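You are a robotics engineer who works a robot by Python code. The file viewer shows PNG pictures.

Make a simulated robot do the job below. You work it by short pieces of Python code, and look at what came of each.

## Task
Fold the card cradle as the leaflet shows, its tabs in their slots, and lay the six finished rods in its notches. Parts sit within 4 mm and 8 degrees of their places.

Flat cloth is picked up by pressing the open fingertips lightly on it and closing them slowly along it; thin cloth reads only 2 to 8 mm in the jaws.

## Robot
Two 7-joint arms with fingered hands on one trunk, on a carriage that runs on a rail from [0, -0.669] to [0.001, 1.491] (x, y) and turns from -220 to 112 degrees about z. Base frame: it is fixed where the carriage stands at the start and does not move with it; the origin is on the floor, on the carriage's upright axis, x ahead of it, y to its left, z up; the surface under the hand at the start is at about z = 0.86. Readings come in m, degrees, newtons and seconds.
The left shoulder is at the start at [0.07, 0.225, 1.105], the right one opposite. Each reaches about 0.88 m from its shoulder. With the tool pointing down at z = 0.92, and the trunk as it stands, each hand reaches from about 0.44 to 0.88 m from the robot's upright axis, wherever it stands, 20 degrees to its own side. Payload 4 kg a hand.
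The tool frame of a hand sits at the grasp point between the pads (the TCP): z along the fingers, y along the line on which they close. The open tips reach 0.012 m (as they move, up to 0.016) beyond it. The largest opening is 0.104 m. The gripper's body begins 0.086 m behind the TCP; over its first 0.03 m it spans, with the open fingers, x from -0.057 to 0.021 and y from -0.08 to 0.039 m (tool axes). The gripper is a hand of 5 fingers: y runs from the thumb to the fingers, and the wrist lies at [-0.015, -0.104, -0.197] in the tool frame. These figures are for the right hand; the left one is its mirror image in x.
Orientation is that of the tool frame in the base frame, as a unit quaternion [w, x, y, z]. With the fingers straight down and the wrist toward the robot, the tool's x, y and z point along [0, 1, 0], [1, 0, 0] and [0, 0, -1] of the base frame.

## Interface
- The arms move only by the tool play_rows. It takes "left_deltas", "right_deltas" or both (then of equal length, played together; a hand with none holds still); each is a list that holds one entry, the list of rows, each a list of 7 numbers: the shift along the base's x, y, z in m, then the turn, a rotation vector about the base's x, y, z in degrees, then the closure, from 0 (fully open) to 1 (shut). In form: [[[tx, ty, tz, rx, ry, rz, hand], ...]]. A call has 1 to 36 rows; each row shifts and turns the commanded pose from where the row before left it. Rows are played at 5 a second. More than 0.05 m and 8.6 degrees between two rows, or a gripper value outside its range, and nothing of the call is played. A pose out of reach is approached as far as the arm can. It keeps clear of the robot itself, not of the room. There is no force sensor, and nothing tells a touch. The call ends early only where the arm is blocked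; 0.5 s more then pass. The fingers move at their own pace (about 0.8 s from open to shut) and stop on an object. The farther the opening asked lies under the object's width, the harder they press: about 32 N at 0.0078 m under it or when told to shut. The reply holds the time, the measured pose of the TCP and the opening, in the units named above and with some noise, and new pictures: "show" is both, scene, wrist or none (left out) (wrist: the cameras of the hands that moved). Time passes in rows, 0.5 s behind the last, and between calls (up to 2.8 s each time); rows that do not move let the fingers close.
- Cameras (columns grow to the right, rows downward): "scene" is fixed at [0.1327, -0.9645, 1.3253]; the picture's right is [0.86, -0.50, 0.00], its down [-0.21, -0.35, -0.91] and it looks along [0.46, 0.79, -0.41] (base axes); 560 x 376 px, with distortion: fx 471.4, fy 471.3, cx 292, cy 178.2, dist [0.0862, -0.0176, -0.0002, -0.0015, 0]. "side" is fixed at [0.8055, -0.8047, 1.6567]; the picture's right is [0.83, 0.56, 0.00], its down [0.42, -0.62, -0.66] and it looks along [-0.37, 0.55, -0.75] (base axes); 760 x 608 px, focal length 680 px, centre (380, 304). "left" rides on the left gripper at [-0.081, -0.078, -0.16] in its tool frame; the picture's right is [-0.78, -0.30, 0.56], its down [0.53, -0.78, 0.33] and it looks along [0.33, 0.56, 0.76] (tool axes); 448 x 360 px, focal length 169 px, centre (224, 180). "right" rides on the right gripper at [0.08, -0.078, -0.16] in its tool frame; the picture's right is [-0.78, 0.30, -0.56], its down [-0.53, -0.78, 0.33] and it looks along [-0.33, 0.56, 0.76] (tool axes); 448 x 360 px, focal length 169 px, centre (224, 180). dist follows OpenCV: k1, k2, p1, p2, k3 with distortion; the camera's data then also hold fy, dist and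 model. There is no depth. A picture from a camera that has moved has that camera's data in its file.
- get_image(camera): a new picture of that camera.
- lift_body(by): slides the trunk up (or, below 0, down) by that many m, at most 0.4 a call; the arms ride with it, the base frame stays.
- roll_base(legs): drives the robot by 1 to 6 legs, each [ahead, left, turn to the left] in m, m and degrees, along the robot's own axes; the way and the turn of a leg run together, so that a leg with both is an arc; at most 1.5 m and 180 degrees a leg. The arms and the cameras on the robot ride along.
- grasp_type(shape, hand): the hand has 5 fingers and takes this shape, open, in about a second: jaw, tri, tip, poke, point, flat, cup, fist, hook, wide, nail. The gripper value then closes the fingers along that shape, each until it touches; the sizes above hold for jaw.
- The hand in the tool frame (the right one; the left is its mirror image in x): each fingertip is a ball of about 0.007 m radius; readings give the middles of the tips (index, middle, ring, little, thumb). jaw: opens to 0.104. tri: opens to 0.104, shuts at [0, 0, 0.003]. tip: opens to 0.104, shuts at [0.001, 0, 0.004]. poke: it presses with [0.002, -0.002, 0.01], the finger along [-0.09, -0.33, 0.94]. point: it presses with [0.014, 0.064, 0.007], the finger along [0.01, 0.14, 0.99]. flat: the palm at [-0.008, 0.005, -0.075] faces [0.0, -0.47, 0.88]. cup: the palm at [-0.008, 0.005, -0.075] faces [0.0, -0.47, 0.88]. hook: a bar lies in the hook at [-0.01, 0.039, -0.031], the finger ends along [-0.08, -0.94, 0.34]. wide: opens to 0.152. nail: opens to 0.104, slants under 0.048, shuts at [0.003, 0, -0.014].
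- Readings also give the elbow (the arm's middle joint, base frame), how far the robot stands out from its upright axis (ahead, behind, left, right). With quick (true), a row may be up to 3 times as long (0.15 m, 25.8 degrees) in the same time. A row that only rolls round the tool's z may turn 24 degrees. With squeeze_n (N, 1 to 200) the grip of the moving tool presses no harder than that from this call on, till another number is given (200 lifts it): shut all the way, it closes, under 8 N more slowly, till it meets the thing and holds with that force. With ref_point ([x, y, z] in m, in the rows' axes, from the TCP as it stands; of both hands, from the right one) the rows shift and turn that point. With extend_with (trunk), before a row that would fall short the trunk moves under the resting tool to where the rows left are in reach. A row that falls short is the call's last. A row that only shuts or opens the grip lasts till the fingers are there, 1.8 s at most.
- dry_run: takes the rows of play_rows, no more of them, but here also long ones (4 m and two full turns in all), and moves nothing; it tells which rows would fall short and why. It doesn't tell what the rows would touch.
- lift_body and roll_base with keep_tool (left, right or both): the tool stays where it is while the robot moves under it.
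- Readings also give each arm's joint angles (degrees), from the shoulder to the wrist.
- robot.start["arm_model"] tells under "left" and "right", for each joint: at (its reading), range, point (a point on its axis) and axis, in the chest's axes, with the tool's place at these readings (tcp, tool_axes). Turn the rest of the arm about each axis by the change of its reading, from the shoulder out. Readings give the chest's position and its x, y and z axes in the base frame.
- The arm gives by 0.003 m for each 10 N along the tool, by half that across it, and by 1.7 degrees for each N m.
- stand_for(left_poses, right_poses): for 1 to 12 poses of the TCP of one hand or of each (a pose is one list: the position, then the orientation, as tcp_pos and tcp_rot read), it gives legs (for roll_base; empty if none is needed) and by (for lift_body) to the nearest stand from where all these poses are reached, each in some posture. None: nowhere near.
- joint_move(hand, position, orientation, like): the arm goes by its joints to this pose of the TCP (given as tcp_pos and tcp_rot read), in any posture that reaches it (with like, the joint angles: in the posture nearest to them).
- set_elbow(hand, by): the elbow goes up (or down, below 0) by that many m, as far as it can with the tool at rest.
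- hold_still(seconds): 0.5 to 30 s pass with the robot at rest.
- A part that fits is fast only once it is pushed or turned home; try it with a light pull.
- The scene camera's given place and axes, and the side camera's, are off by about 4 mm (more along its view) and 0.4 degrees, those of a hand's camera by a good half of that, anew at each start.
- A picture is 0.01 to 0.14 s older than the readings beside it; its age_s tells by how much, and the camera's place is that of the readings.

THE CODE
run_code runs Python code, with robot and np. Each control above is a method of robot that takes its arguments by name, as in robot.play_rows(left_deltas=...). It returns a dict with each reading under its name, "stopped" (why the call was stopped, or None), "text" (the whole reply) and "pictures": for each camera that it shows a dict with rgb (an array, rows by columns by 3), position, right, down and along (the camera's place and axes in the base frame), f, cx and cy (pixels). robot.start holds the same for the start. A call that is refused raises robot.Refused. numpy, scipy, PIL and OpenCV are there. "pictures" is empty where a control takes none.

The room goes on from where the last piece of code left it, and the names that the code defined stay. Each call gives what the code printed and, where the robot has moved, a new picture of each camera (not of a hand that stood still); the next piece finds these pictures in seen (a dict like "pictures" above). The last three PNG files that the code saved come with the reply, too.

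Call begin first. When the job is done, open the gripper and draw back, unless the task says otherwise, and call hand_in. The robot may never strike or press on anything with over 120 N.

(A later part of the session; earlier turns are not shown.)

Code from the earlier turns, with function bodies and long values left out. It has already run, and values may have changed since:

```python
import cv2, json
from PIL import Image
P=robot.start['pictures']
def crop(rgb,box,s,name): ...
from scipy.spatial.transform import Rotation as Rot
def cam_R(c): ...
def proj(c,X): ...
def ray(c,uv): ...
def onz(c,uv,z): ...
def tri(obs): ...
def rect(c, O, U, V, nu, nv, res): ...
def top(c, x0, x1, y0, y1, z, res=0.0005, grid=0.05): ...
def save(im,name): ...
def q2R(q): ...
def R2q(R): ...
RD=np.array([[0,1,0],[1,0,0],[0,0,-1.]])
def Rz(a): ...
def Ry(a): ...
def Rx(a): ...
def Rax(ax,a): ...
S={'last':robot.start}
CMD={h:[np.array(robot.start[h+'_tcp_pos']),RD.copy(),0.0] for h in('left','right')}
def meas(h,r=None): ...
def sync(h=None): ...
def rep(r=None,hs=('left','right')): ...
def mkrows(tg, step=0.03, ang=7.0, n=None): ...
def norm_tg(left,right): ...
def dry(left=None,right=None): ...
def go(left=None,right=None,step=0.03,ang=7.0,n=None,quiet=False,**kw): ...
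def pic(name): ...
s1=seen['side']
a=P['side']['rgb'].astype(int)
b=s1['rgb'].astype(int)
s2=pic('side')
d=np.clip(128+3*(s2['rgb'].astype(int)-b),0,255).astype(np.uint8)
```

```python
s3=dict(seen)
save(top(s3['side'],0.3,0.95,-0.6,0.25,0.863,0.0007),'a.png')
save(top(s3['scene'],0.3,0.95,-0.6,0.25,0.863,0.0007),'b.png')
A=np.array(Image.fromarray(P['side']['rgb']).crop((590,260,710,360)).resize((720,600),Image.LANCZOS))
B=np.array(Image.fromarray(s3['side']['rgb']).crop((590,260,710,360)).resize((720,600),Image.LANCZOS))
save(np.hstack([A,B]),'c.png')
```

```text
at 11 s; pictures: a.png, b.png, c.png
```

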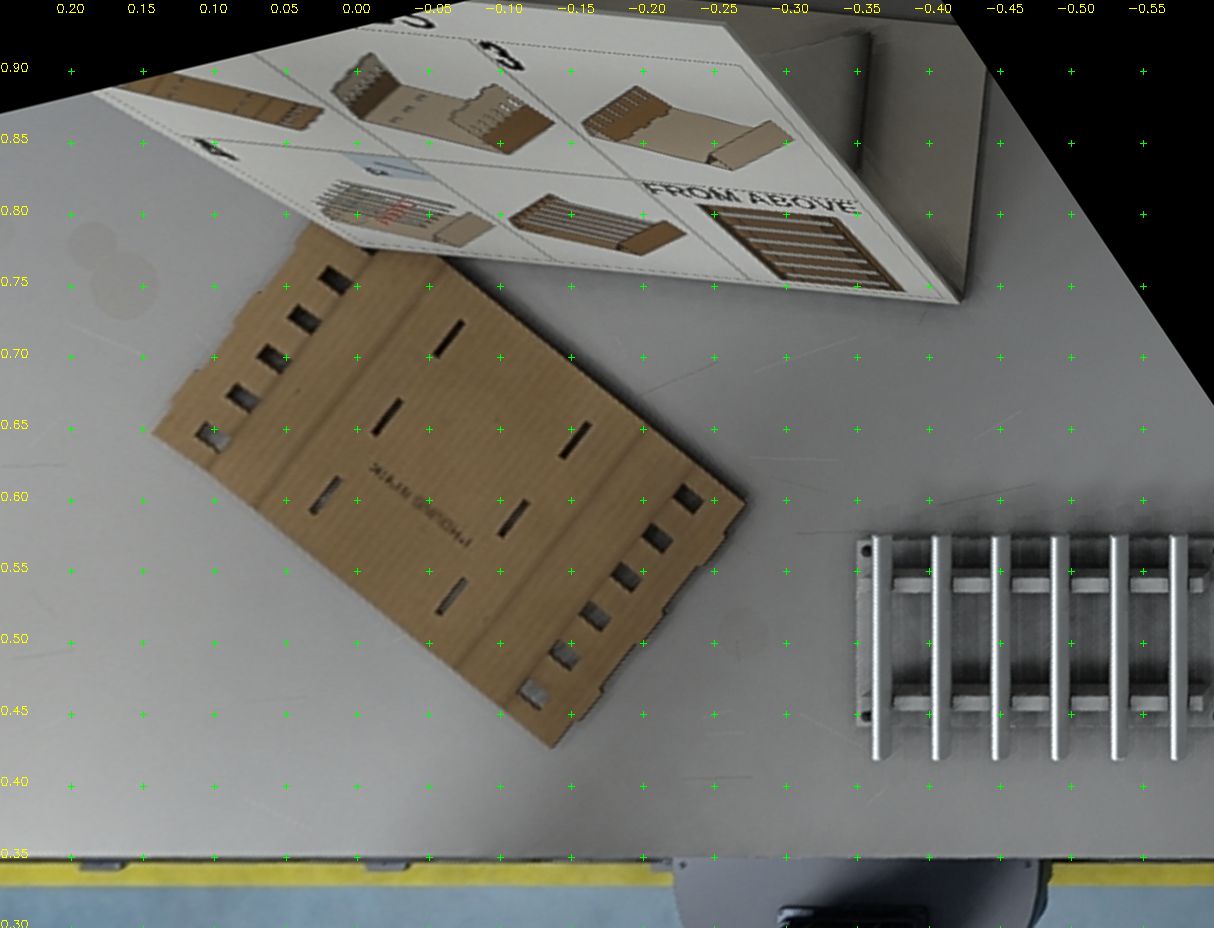

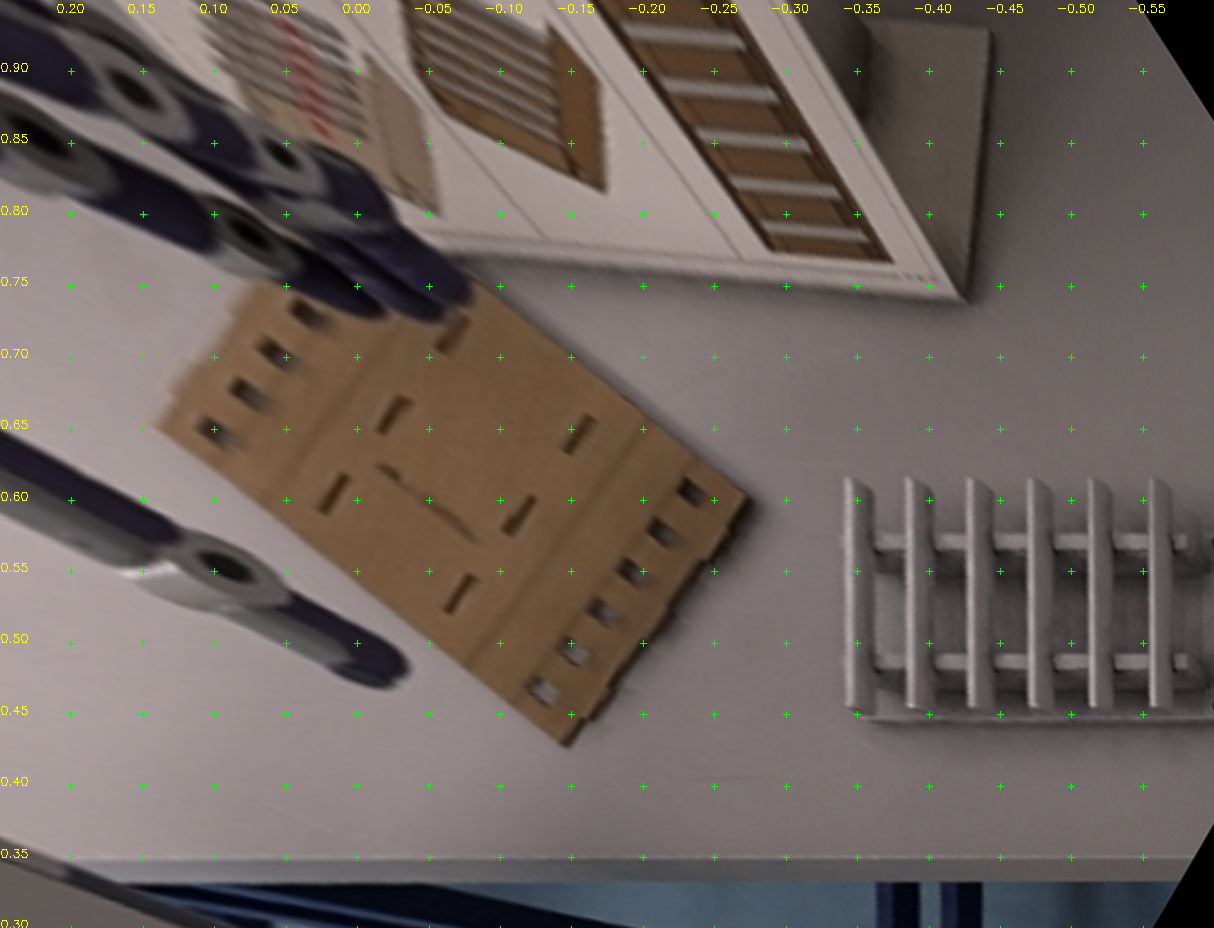

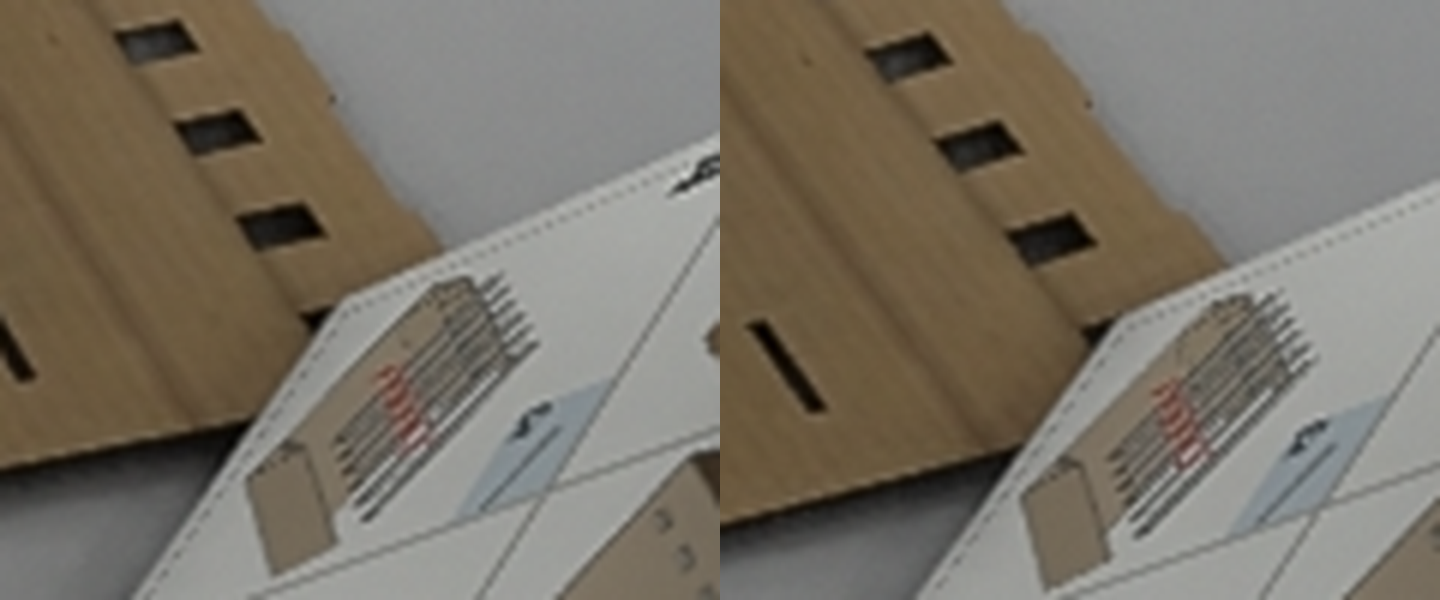

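```python
go(left=([0.615,-0.035,0.90],RD,0),right=([0.66,-0.29,1.0],RD,0),step=0.045)
r=go(left=([0.615,-0.035,0.872],RD,0),step=0.01)
z=0.872
for i in range(4):
    e=meas('left')[0][2]-z
    if e>0.0015: break
    z-=0.002; go(left=([0.615,-0.035,z],RD,0))
a0=pic('side')
go(left=([0.615-0.024,-0.035+0.018,z],RD,0),step=0.008)
save(top(a0,0.3,0.95,-0.6,0.25,0.863,0.0007),'a.png')
a1=pic('side')
save(top(a1,0.3,0.95,-0.6,0.25,0.863,0.0007),'b.png')
```

```text
left p [ 0.6147 -0.0359  0.8995] err mm [-0.3 -0.9 -0.5] rot err [-0.1  0.1  0. ] w 0.1035 q [74.4, 10.5, -70.4, 87.7, 38.4, -92.0, 66.8] elb [0.3942, 0.2674, 1.0208]
right p [ 0.6609 -0.2886  1.0013] err mm [0.9 1.4 1.3] rot err [-0.1  0.2  0. ] w 0.1036 q [-47.5, 138.7, 40.5, 88.1, 98.0, -44.5, 41.5] elb [0.2753, -0.4378, 1.2697]
t 16.1 stopped None chest [-0.0008, -0.0003, 1.1019]
left p [ 0.6147 -0.0362  0.8753] err mm [-0.3 -1.2  3.3] rot err [-0.1 -0.4  0. ] w 0.1035 q [72.1, 10.9, -72.4, 87.4, 36.2, -89.3, 67.9] elb [0.391, 0.2705, 1.0076]
t 17.3 stopped None chest [-0.0004, 0.0001, 1.1056]
left p [ 0.5908 -0.0177  0.8754] err mm [-0.2 -0.7  3.4] rot err [ 0.  -0.6  0. ] w 0.1039 q [70.6, 14.9, -72.1, 95.3, 35.9, -92.2, 70.1] elb [0.3874, 0.2936, 0.9988]
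t 18.7 stopped None chest [-0.0002, 0.0002, 1.1055]
at 20 s; pictures: scene, right, left, side, a.png, b.png
```

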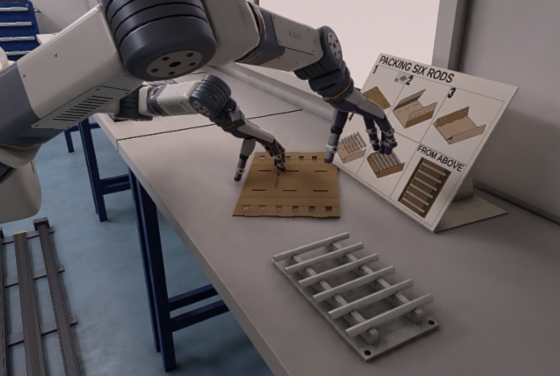

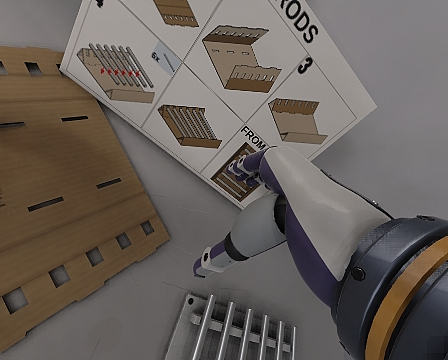

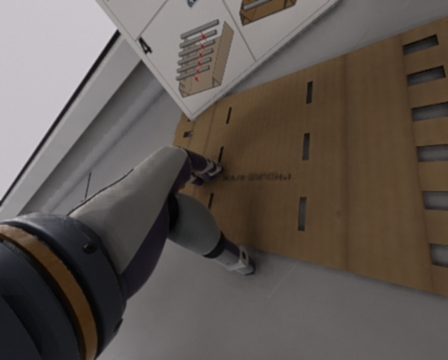

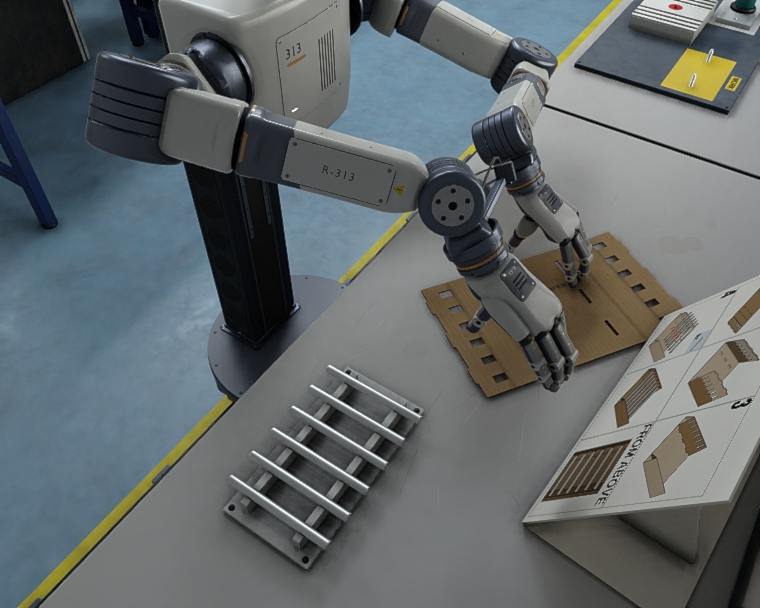

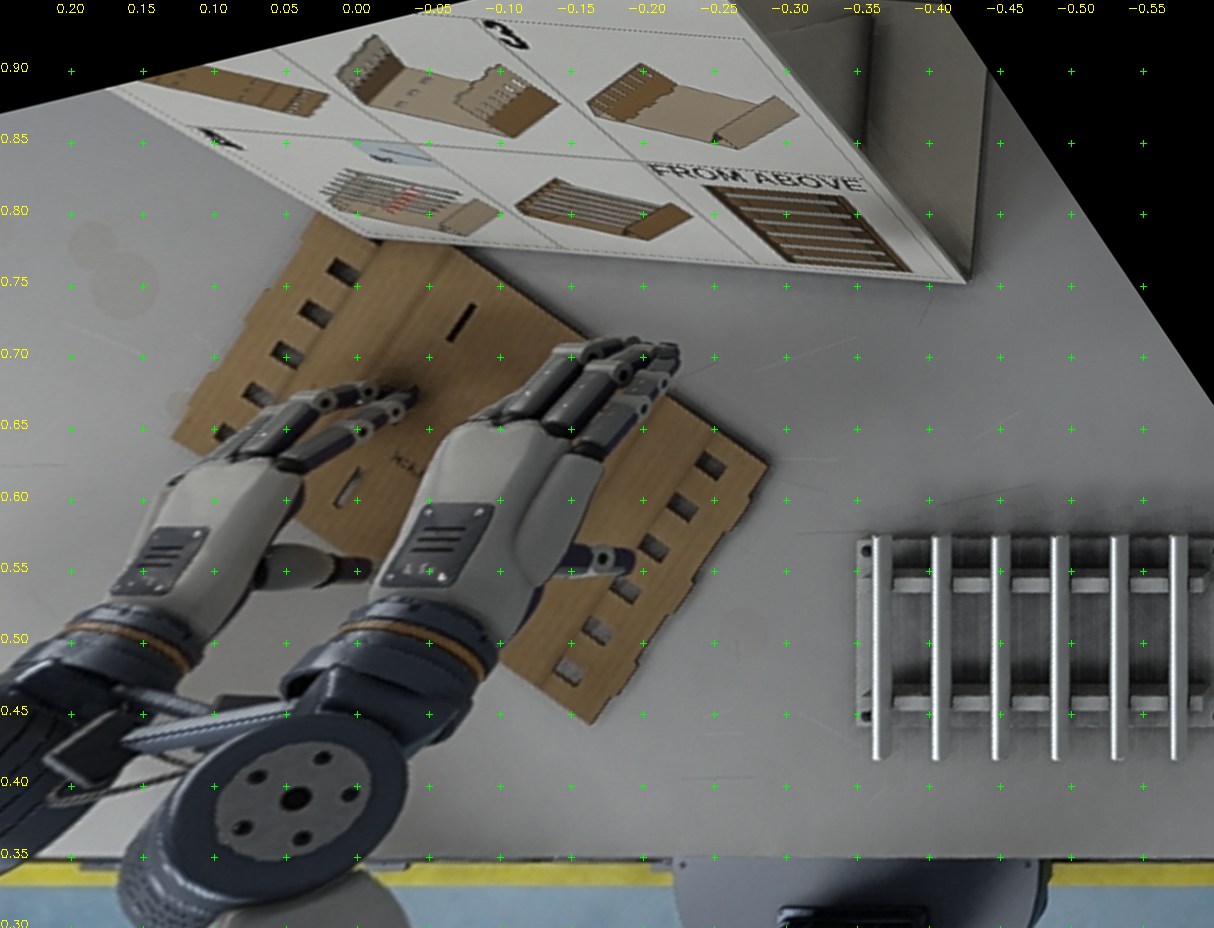

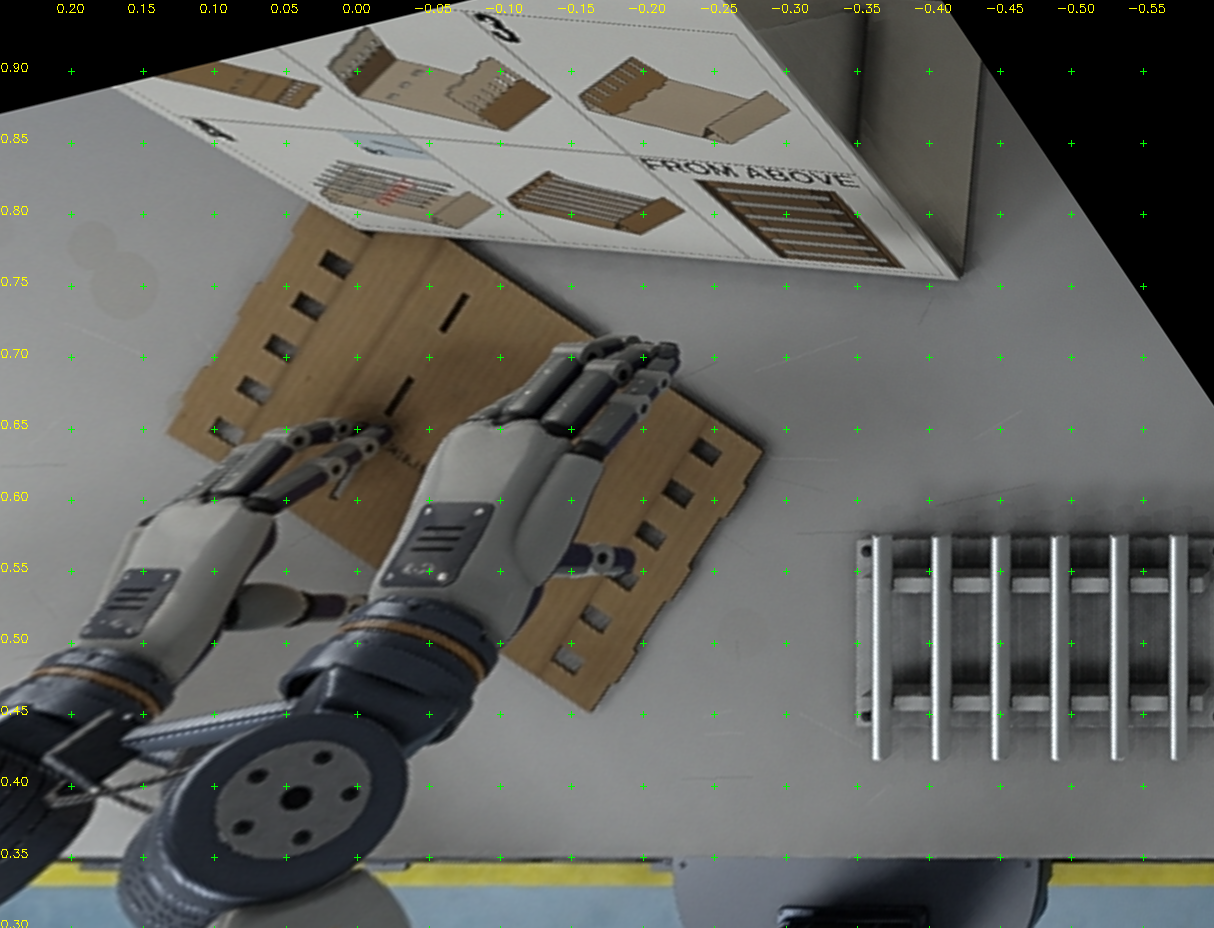

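```python
def holes(c,z=0.864,box=(0.4,0.85,-0.35,0.25),res=0.0005):
    im=top(c,*box,z,res,grid=0).astype(float)
    im=cv2.GaussianBlur(im,(0,0),1)
    m=((im[...,0]-im[...,2])>0.25*im[...,0]+3)&(im[...,0]>45)
    n,lab,st,cen=cv2.connectedComponentsWithStats((~m).astype(np.uint8),connectivity=4)
    out=[]
    for i in range(1,n):
        a=st[i,4]*res*res*1e6
        if 60<a<520:
            w=np.argwhere(lab==i); ev=np.linalg.eigvalsh(np.cov(w.T))
            out.append((box[1]-cen[i][1]*res,box[3]-cen[i][0]*res,a,np.sqrt(ev[1]/ev[0])))
    return np.array(out)
H=holes(seen['side']); print(np.round(H,3))
W=np.array([h[:2] for h in H if h[3]<2 and h[1]>-0.02 and h[2]>150])
assert len(W)>=3
RL=Rz(-33)@RD
go(left=[([0.591,-0.017,0.91],RD,0),([0.655,0.125,0.915],RL,0)],step=0.045,ang=8.4,quiet=True)
S['last']=robot.grasp_type(shape='poke',hand='left')
c=pic('side'); H=holes(c); W=np.array([h[:2] for h in H if h[3]<2 and h[1]>-0.02 and h[2]>150]); W=W[np.argsort(W[:,0])]
print(np.round(W,4))
d=W[0]-W[-1]; d/=np.linalg.norm(d)
w=W[np.argmin(np.linalg.norm(W-[0.68,0.068],axis=1))]+[0.001,-0.002]
off=RL@np.array([-0.002,-0.002,0.0])
t=w-off[:2]
go(left=[([*t,0.89],RL,0),([*t,0.878],RL,0),([*t,0.869],RL,0)],step=0.04)
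a0=pic('side')
go(left=([*(t+0.028*d),0.869],RL,0),step=0.007)
a1=pic('side')
save(top(a0,0.3,0.95,-0.6,0.25,0.863,0.0007),'a.png');save(top(a1,0.3,0.95,-0.6,0.25,0.863,0.0007),'b.png')
print(w,d,S['last']['left_fingertips'])
```

```text
[[ 7.6500e-01  1.4000e-02  2.0650e+02  1.8060e+00]
 [ 7.3600e-01  3.3000e-02  2.1450e+02  1.8060e+00]
 [ 7.3100e-01 -6.8000e-02  1.1375e+02  7.7470e+00]
 [ 7.0700e-01  5.1000e-02  2.2250e+02  1.8460e+00]
 [ 6.7100e-01 -2.9000e-02  1.6850e+02  6.0600e+00]
 [ 6.7700e-01  6.9000e-02  2.4600e+02  1.8050e+00]
 [ 6.3500e-01 -2.4500e-01  2.2850e+02  1.5560e+00]
 [ 6.0500e-01 -2.2500e-01  2.1775e+02  1.5660e+00]
 [ 5.7600e-01 -2.0700e-01  2.2750e+02  1.4870e+00]
 [ 5.1900e-01 -1.6900e-01  2.5625e+02  1.6030e+00]
 [ 4.9000e-01 -1.5000e-01  2.6675e+02  1.5630e+00]]
[[0.6448 0.0854]
 [0.6747 0.0679]
 [0.7044 0.0504]
 [0.7341 0.0325]
 [0.7637 0.0146]]
left p [0.6793 0.0659 0.8711] err mm [ 0.8 -0.6  2.1] rot err [ 0.  0. -0.] w 0.0001 q [70.7, 24.9, -65.0, 77.9, 60.0, -65.9, 14.9] elb [0.3714, 0.3516, 1.0117]
t 28.4 stopped None chest [-0.0003, -0.0004, 1.1059]
left p [0.654  0.0797 0.8706] err mm [-0.4 -1.1  1.6] rot err [-0.1 -0.1 -0. ] w 0.0001 q [68.9, 29.5, -64.4, 85.6, 59.4, -67.2, 17.6] elb [0.3592, 0.378, 1.0028]
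t 29.7 stopped None chest [-0.0004, -0.0002, 1.106]
[0.67569862 0.06592308] [-0.85902074  0.51194078] [[-0.0029, -0.0071, -0.0002], [0.0089, -0.003, -0.0462], [0.0251, -0.0071, -0.0549], [0.0362, -0.0083, -0.0621], [-0.0164, 0.0083, -0.0389]]
at 30 s; pictures: scene, left, side, a.png, b.png
```

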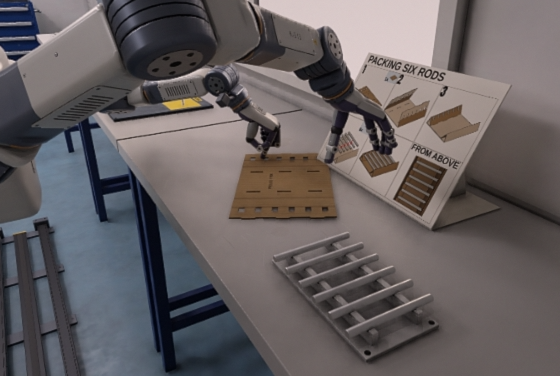

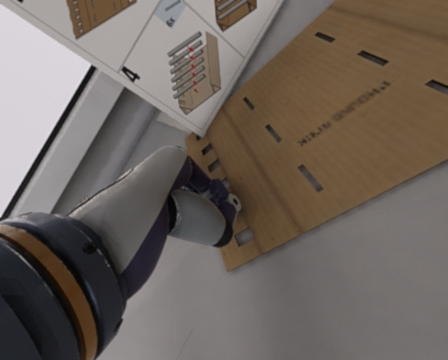

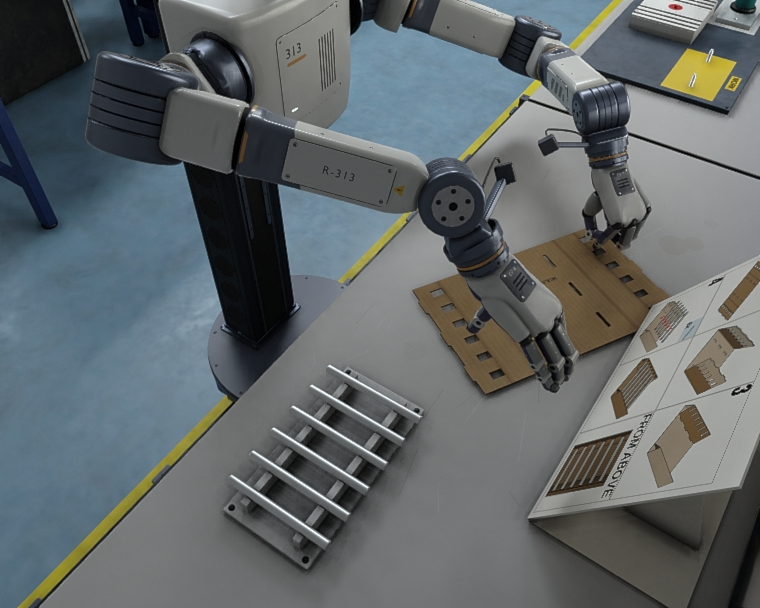

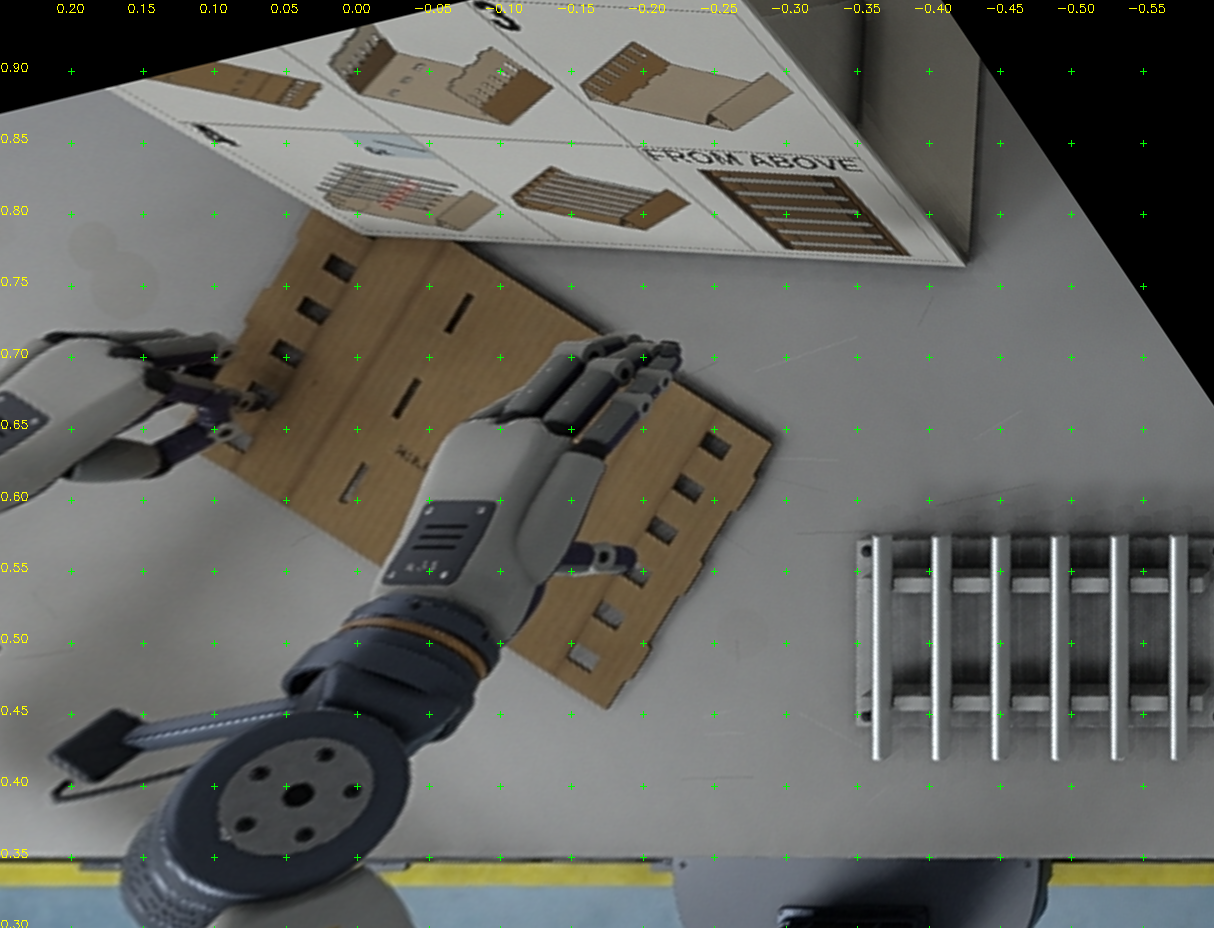

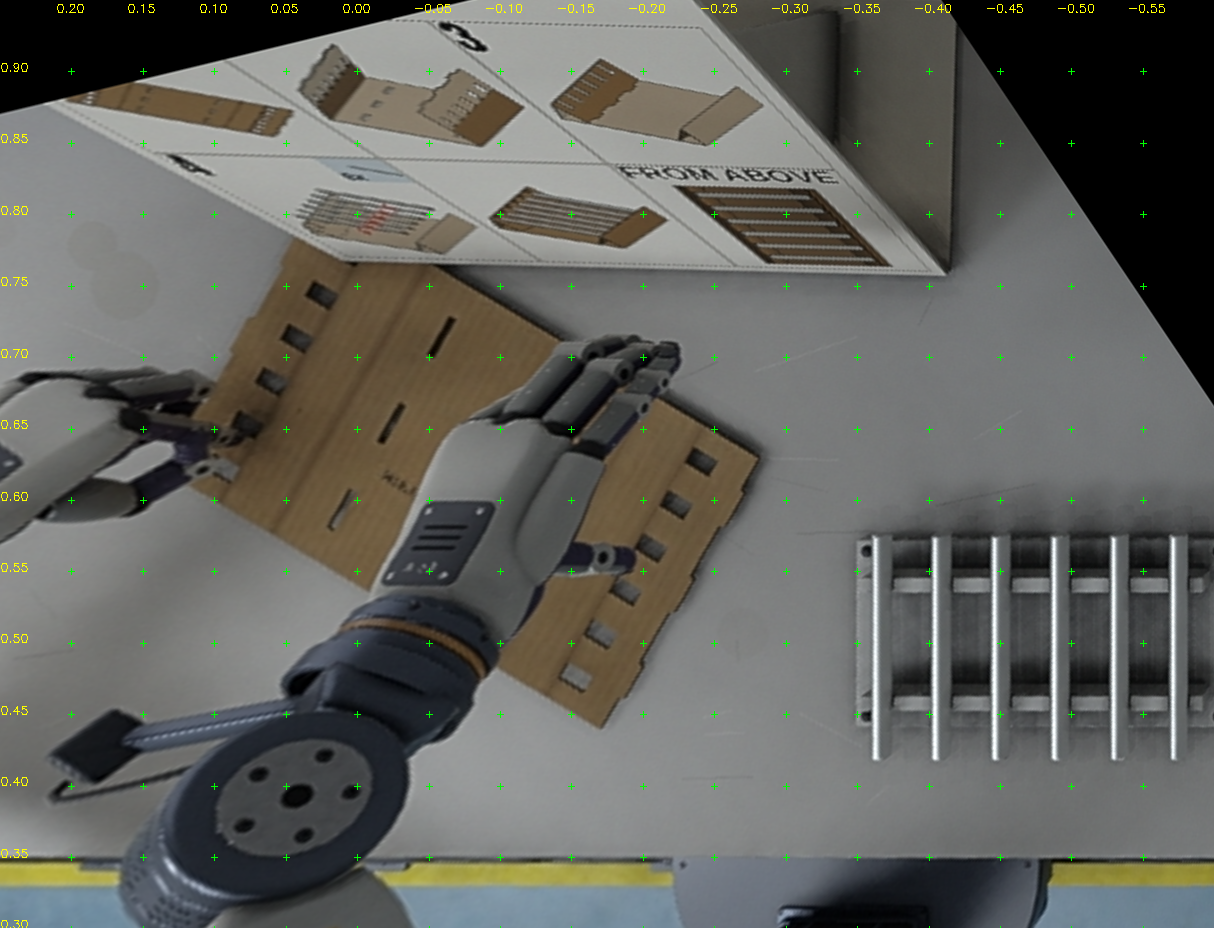

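```python
S['last']=robot.grasp_type(shape='poke',hand='right')
tipR=np.array(S['last']['right_fingertips'][0]); print(S['last']['right_fingertips'])
RR=Rz(30)@Ry(-25)@RD
def tcp_for(tip,R,loc): return np.array(tip)-R@loc
go(right=[(tcp_for([0.735,-0.03,0.93],RR,tipR),RR,0),(tcp_for([0.757,-0.008,0.886],RR,tipR),RR,0)],step=0.04,ang=8.4)
if not S['last']['stopped']:
    go(right=(tcp_for([0.771,-0.008,0.885],RR,tipR),RR,0),step=0.007)
    a0=pic('side')
    go(left=(CMD['left'][0]+np.array([*(0.03*d),-0.001]),RL,0),step=0.006)
    rep(); print(S['last']['left_fingertips'][0],S['last']['right_fingertips'][0])
    a1=pic('side')
    save(top(a0,0.3,0.95,-0.6,0.25,0.863,0.0007),'a.png');save(top(a1,0.3,0.95,-0.6,0.25,0.863,0.0007),'b.png')
```

```text
[[0.002, 0.0028, 0.0031], [-0.0097, -0.0038, -0.0443], [-0.0246, -0.0059, -0.0514], [-0.0381, -0.009, -0.0563], [0.014, 0.0008, -0.0358]]
right p [ 0.7089 -0.1181  0.9568] err mm [ -45.8 -106.4   69.2] rot err [ -2.    8.2 -10. ] w 0.0001 q [-66.3, 146.8, 55.7, 89.0, 64.3, -27.9, 60.9] elb [0.3411, -0.3978, 1.2137]
t 35.2 stopped None chest [-0.0008, -0.0003, 1.1058]
right p [ 0.7103 -0.1191  0.9565] err mm [ -58.4 -107.4   69.9] rot err [ -2.    8.3 -10. ] w 0.0001 q [-66.3, 146.9, 55.6, 88.7, 64.7, -27.7, 60.5] elb [0.3414, -0.3976, 1.2124]
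t 36.0 stopped None chest [-0.0004, -0.0002, 1.1058]
left p [0.6283 0.0957 0.8701] err mm [-0.3 -0.5  2.1] rot err [-0.1 -0.1 -0. ] w 0.0001 q [67.9, 34.5, -65.0, 92.9, 59.7, -67.5, 20.6] elb [0.3391, 0.4004, 1.0057]
t 37.9 stopped None chest [-0.0004, -0.0003, 1.1059]
left p [0.6283 0.0957 0.8701] err mm [-0.3 -0.5  2.1] rot err [-0.1 -0.1 -0. ] w 0.0001 q [67.9, 34.5, -65.0, 92.9, 59.7, -67.5, 20.6] elb [0.3391, 0.4004, 1.0057]
right p [ 0.7102 -0.1192  0.9566] err mm [ -58.5 -107.5   70. ] rot err [ -2.    8.3 -10. ] w 0.0001 q [-66.3, 146.8, 55.6, 88.7, 64.7, -27.7, 60.5] elb [0.3414, -0.3976, 1.2124]
t 37.9 stopped None chest [-0.0004, -0.0003, 1.1059]
[-0.0027, -0.0016, 0.0022] [0.0034, -0.001, 0.0028]
at 38 s; pictures: scene, right, left, side, a.png, b.png
```

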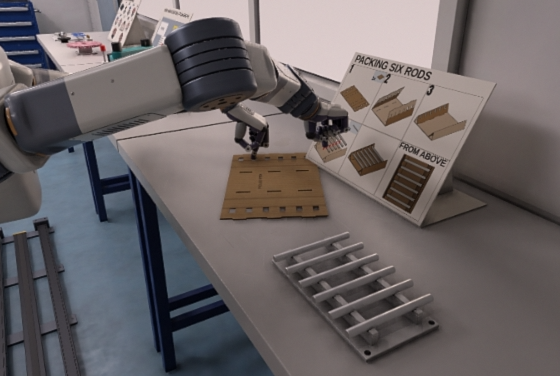

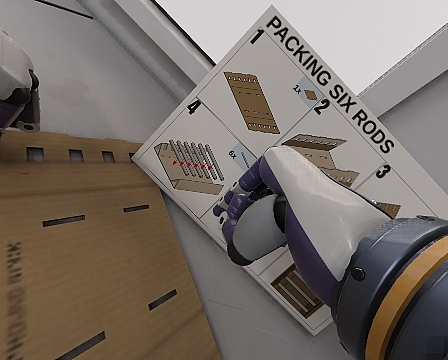

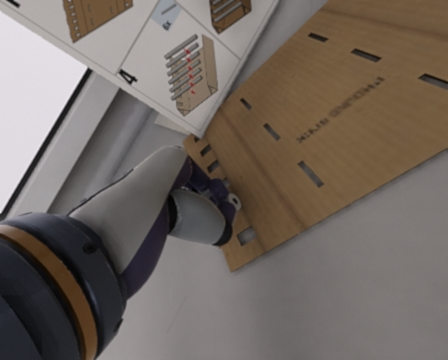

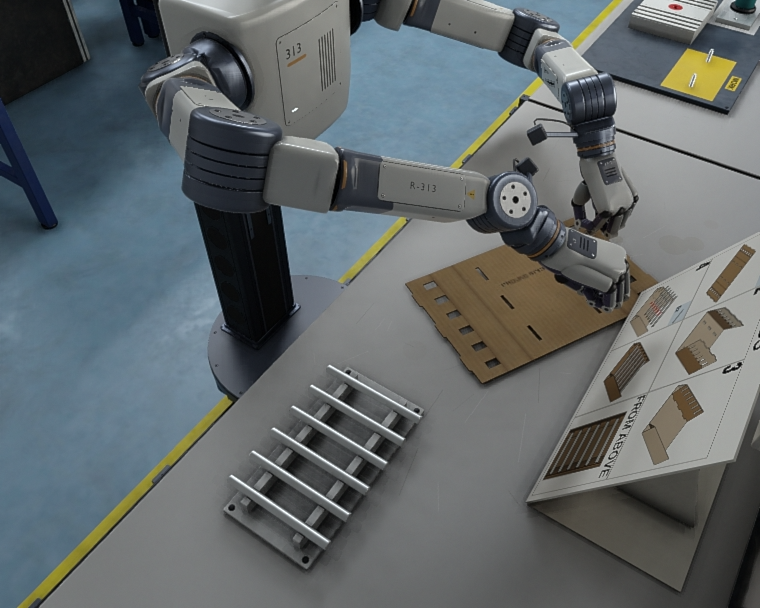

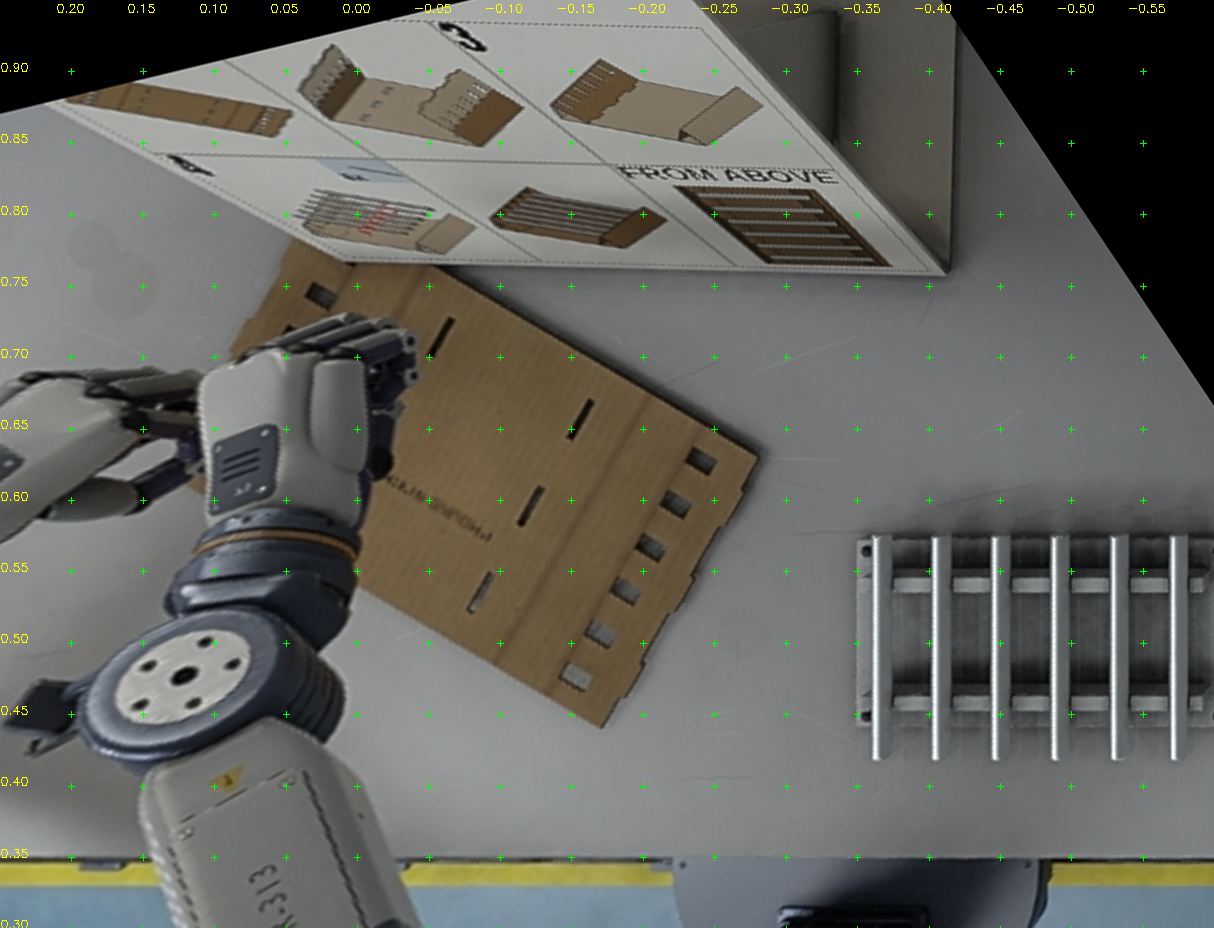

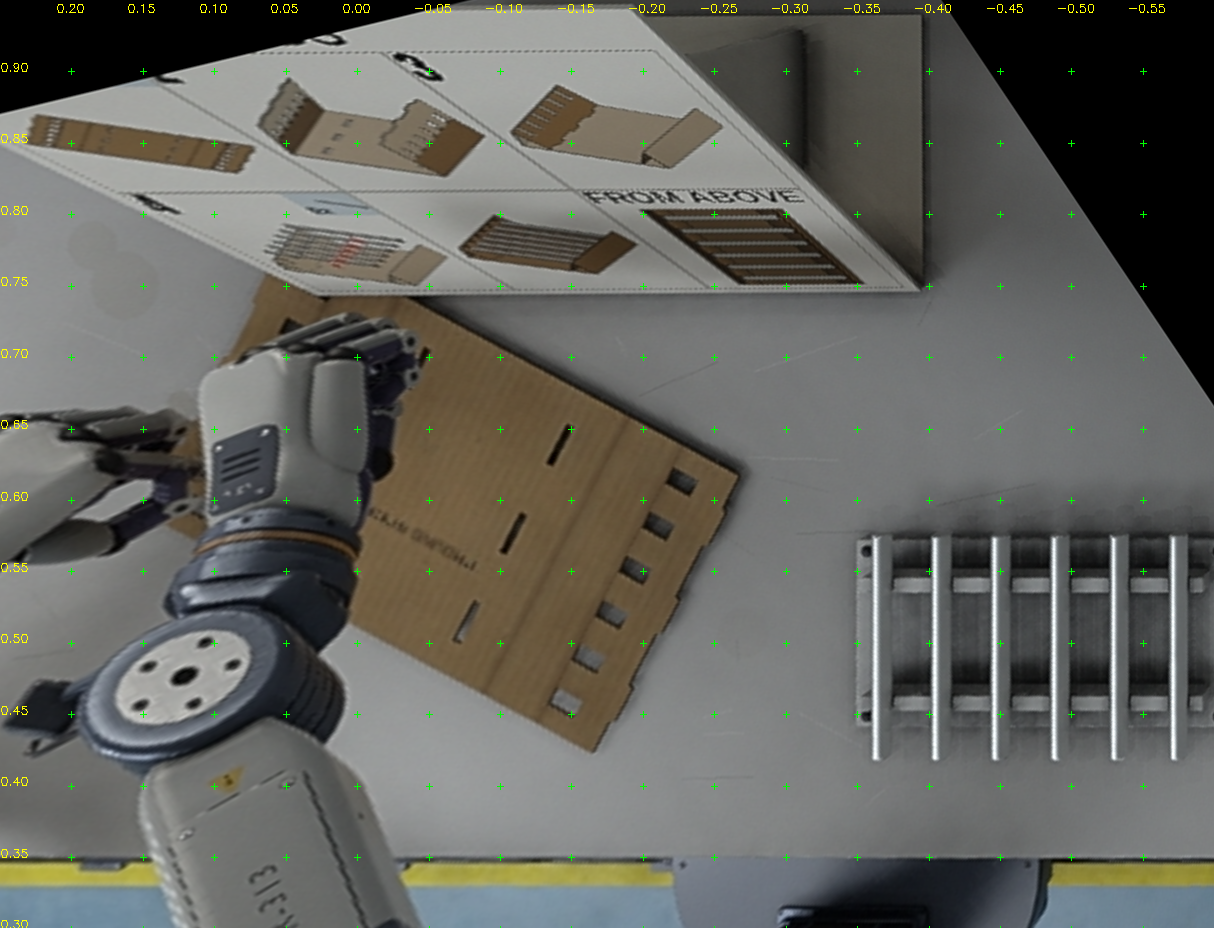

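```python
print(S['last']['text'])
from scipy.optimize import least_squares
AM=robot.start['arm_model']
def fk(h,q,full=False):
    m=AM[h]; R=np.eye(3); t=np.zeros(3); pts=[]
    for i in range(7):
        a=np.array(m['axis'][i]); p=np.array(m['point'][i])
        pts.append(R@p+t)
        Ri=Rot.from_rotvec(a/np.linalg.norm(a)*np.radians(q[i]-m['at'][i])).as_matrix()
        t=R@(p-Ri@p)+t; R=R@Ri
    pos=R@np.array(m['tcp'])+t; Rt=R@np.array(m['tool_axes']).T
    return (pos,Rt,np.array(pts)) if full else (pos,Rt)
def chest(r=None):
    r=r or S['last']; return np.array(r['chest position']),np.array(r['chest axes']).T
for h in('left','right'):
    p,R=fk(h,S['last'][h+'_joint angles']); c,Rc=chest(); print(c+Rc@p,meas(h)[0],np.degrees(Rot.from_matrix(Rc@R@meas(h)[1].T).magnitude()))
def ik(h,p,R,q0,ch=None,w=0.0005,marg=4):
    c,Rc=ch or chest(); pl=Rc.T@(np.array(p)-c); Rl=Rc.T@R
    rg=np.array(AM[h]['range']); lo=rg[:,0]+marg; hi=rg[:,1]-marg
    q0=np.clip(np.array(q0,float),lo+0.01,hi-0.01)
    def f(q):
        a,B=fk(h,q); return np.r_[(a-pl)*10,Rot.from_matrix(B@Rl.T).as_rotvec()*2,w*np.radians(q-q0)*10]
    s=least_squares(f,q0,bounds=(lo,hi),max_nfev=60)
    a,B,pts=fk(h,s.x,True)
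    return np.round(s.x,1),round(np.linalg.norm(a-pl)*1000,1),round(np.degrees(Rot.from_matrix(B@Rl.T).magnitude()),1),np.round(c+Rc@pts[3],3)
for R in [RR,Rz(30)@RD,Rz(10)@RD]:
  for q0 in ([68,30,65,80,-60,-67,-20],[68,30,-65,80,60,-67,20],[30,60,60,80,0,-60,0]):
    print(ik('right',[0.748,0.01,0.887],R,q0))
```

```text
time_s: 37.9
left_tcp_pos: [0.6283, 0.0957, 0.8701]
left_tcp_rot: [0.001, 0.879, 0.477, 0.0]
left_gripper_width: 0.0001
left_shape: poke
left_fingertips: [[-0.0027, -0.0016, 0.0022], [0.0089, -0.003, -0.0462], [0.0251, -0.0071, -0.0549], [0.0362, -0.0083, -0.0621], [-0.016, 0.0095, -0.0378]]
left_joint angles: [67.9, 34.5, -65.0, 92.9, 59.7, -67.5, 20.6]
left_elbow: [0.3391, 0.4004, 1.0057]
right_tcp_pos: [0.7102, -0.1192, 0.9566]
right_tcp_rot: [0.071, 0.57, 0.808, 0.127]
right_gripper_width: 0.0001
right_shape: poke
right_fingertips: [[0.0034, -0.001, 0.0028], [-0.0097, -0.0031, -0.0471], [-0.025, -0.0078, -0.055], [-0.0358, -0.0089, -0.0618], [0.0066, -0.003, -0.0414]]
right_joint angles: [-66.3, 146.8, 55.6, 88.7, 64.7, -27.7, 60.5]
right_elbow: [0.3414, -0.3976, 1.2124]
left joints allow a turn about the tool's z of: [110.0, -160.0]
trunk travel left (down, up): [-0.6, 0.34]
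robot x, y, heading: [-0.0007, 0.0028, 0.3]
stands out: [0.748, 0.228, 1.711, 0.889]
chest position: [-0.0004, -0.0003, 1.1059]
chest axes: [[1.0, 0.0, 0.0], [0.0, 1.0, 0.0002], [0.0, -0.0002, 1.0]]
[0.62736009 0.09544657 0.86958254] [0.6283 0.0957 0.8701] 0.18184032970073744
[ 0.70927172 -0.12040238  0.95697069] [ 0.7102 -0.1192  0.9566] 0.07457070922436505
(array([ 44.6, -19. ,   2.7,  73. ,   9.4, -61.1, -26.9]), np.float64(0.0), np.float64(0.0), array([ 0.31 , -0.115,  0.891]))
(array([ 64.8,  17.5, -62. ,  73. ,  38.2, -41.6,  25.3]), np.float64(0.0), np.float64(0.0), array([ 0.372, -0.311,  0.974]))
(array([ 46.7,  -3.8, -18.8,  73. ,  21.2, -56.8,  -8.6]), np.float64(0.0), np.float64(0.0), array([ 0.329, -0.196,  0.888]))
(array([ 63.8, -19. ,   3.8,  47.8,  -0.9, -77. , -18.3]), np.float64(0.0), np.float64(0.0), array([ 0.367, -0.116,  0.982]))
(array([ 78.3,   5.2, -65.9,  47.8,  60.1, -61.9,   9.3]), np.float64(0.0), np.float64(0.0), array([ 0.404, -0.238,  1.045]))
(array([ 68.1,  -3.4, -34.2,  47.8,  33. , -72.2,  -1.2]), np.float64(0.0), np.float64(0.0), array([ 0.39 , -0.194,  0.995]))
(array([ 61.7, -19. ,  -5. ,  51. ,  -9.3, -77.5,   6.7]), np.float64(0.0), np.float64(0.0), array([ 0.362, -0.113,  0.971]))
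(array([ 78.9,   3.8, -69.3,  51. ,  47.4, -67.4,  36.5]), np.float64(0.0), np.float64(0.0), array([ 0.405, -0.229,  1.047]))
(array([ 67.3,  -4.8, -37.6,  51. ,  20.3, -75.9,  23.2]), np.float64(0.0), np.float64(0.0), array([ 0.387, -0.185,  0.99 ]))
at 38 s; pictures: none, as the robot has not moved
```

```python
def go(left=None,right=None,step=0.03,ang=7.0,n=None,quiet=False,tol=0.012,**kw):
    rows,cur=mkrows(norm_tg(left,right),step,ang,n)
    N=len(list(rows.values())[0])
    for i in range(0,N,36):
        r=robot.play_rows(**{h+'_deltas':[v[i:i+36]] for h,v in rows.items()},**kw)
        S['last']=r
        first=r['text'].split('time_s')[0].strip()
        if first: print('MSG:',first)
        if r['stopped'] or 'short' in r['text']:
            print('STOPPED',r['text'])
            for h in rows: sync(h); CMD[h][2]=rows[h][min(N-1,i+35)][6]
            raise RuntimeError('stopped')
    for h in rows: CMD[h]=cur[h]
    if not quiet: rep(r,list(rows))
    for h in rows:
        if np.linalg.norm(meas(h)[0]-CMD[h][0])>tol:
            rep(r); print(r['text']); raise RuntimeError('far from aim')
    return r
def jm(h,p,R,like):
    r=robot.joint_move(hand=h,position=[float(x) for x in p],orientation=R2q(R),like=[float(x) for x in like])
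    S['last']=r; CMD[h][0]=np.array(p,float); CMD[h][1]=R.copy(); rep(r,[h]); return r
sync('right')
try: go(right=([0.56,-0.30,1.10],RD,0),step=0.04)
except RuntimeError as e: print(e)
q=ik('right',[0.56,-0.30,1.08],Rz(15)@Ry(-15)@RD,[65,25,-60,90,40,-80,40]); print(q)
jm('right',[0.56,-0.30,1.08],Rz(15)@Ry(-15)@RD,q[0])
save(top(pic('side'),0.3,0.95,-0.6,0.25,0.863,0.0007),'a.png')
```

```text
right p [ 0.5587 -0.3018  1.1006] err mm [-1.3 -1.8  0.6] rot err [-0.1 -0.2  0.5] w 0.0001 q [-35.3, 122.7, 52.8, 104.0, 94.4, -65.9, 42.2] elb [0.1931, -0.5022, 1.2575]
t 42.0 stopped None chest [-0.0006, -0.0003, 1.1055]
(array([ 66.9,  64.4, -34.9, 113.5,  70.2, -78.3,  25.3]), np.float64(0.0), np.float64(0.0), array([ 0.22 , -0.527,  1.059]))
right p [ 0.5599 -0.2998  1.0793] err mm [-0.1  0.2 -0.7] rot err [-0.  -0.1  0.1] w 0.0001 q [71.1, 67.3, -41.5, 113.8, 72.0, -74.5, 26.3] elb [0.2089, -0.5328, 1.0758]
t 46.5 stopped None chest [-0.0012, 0.0003, 1.1085]
at 47 s; pictures: scene, right, side, a.png
```

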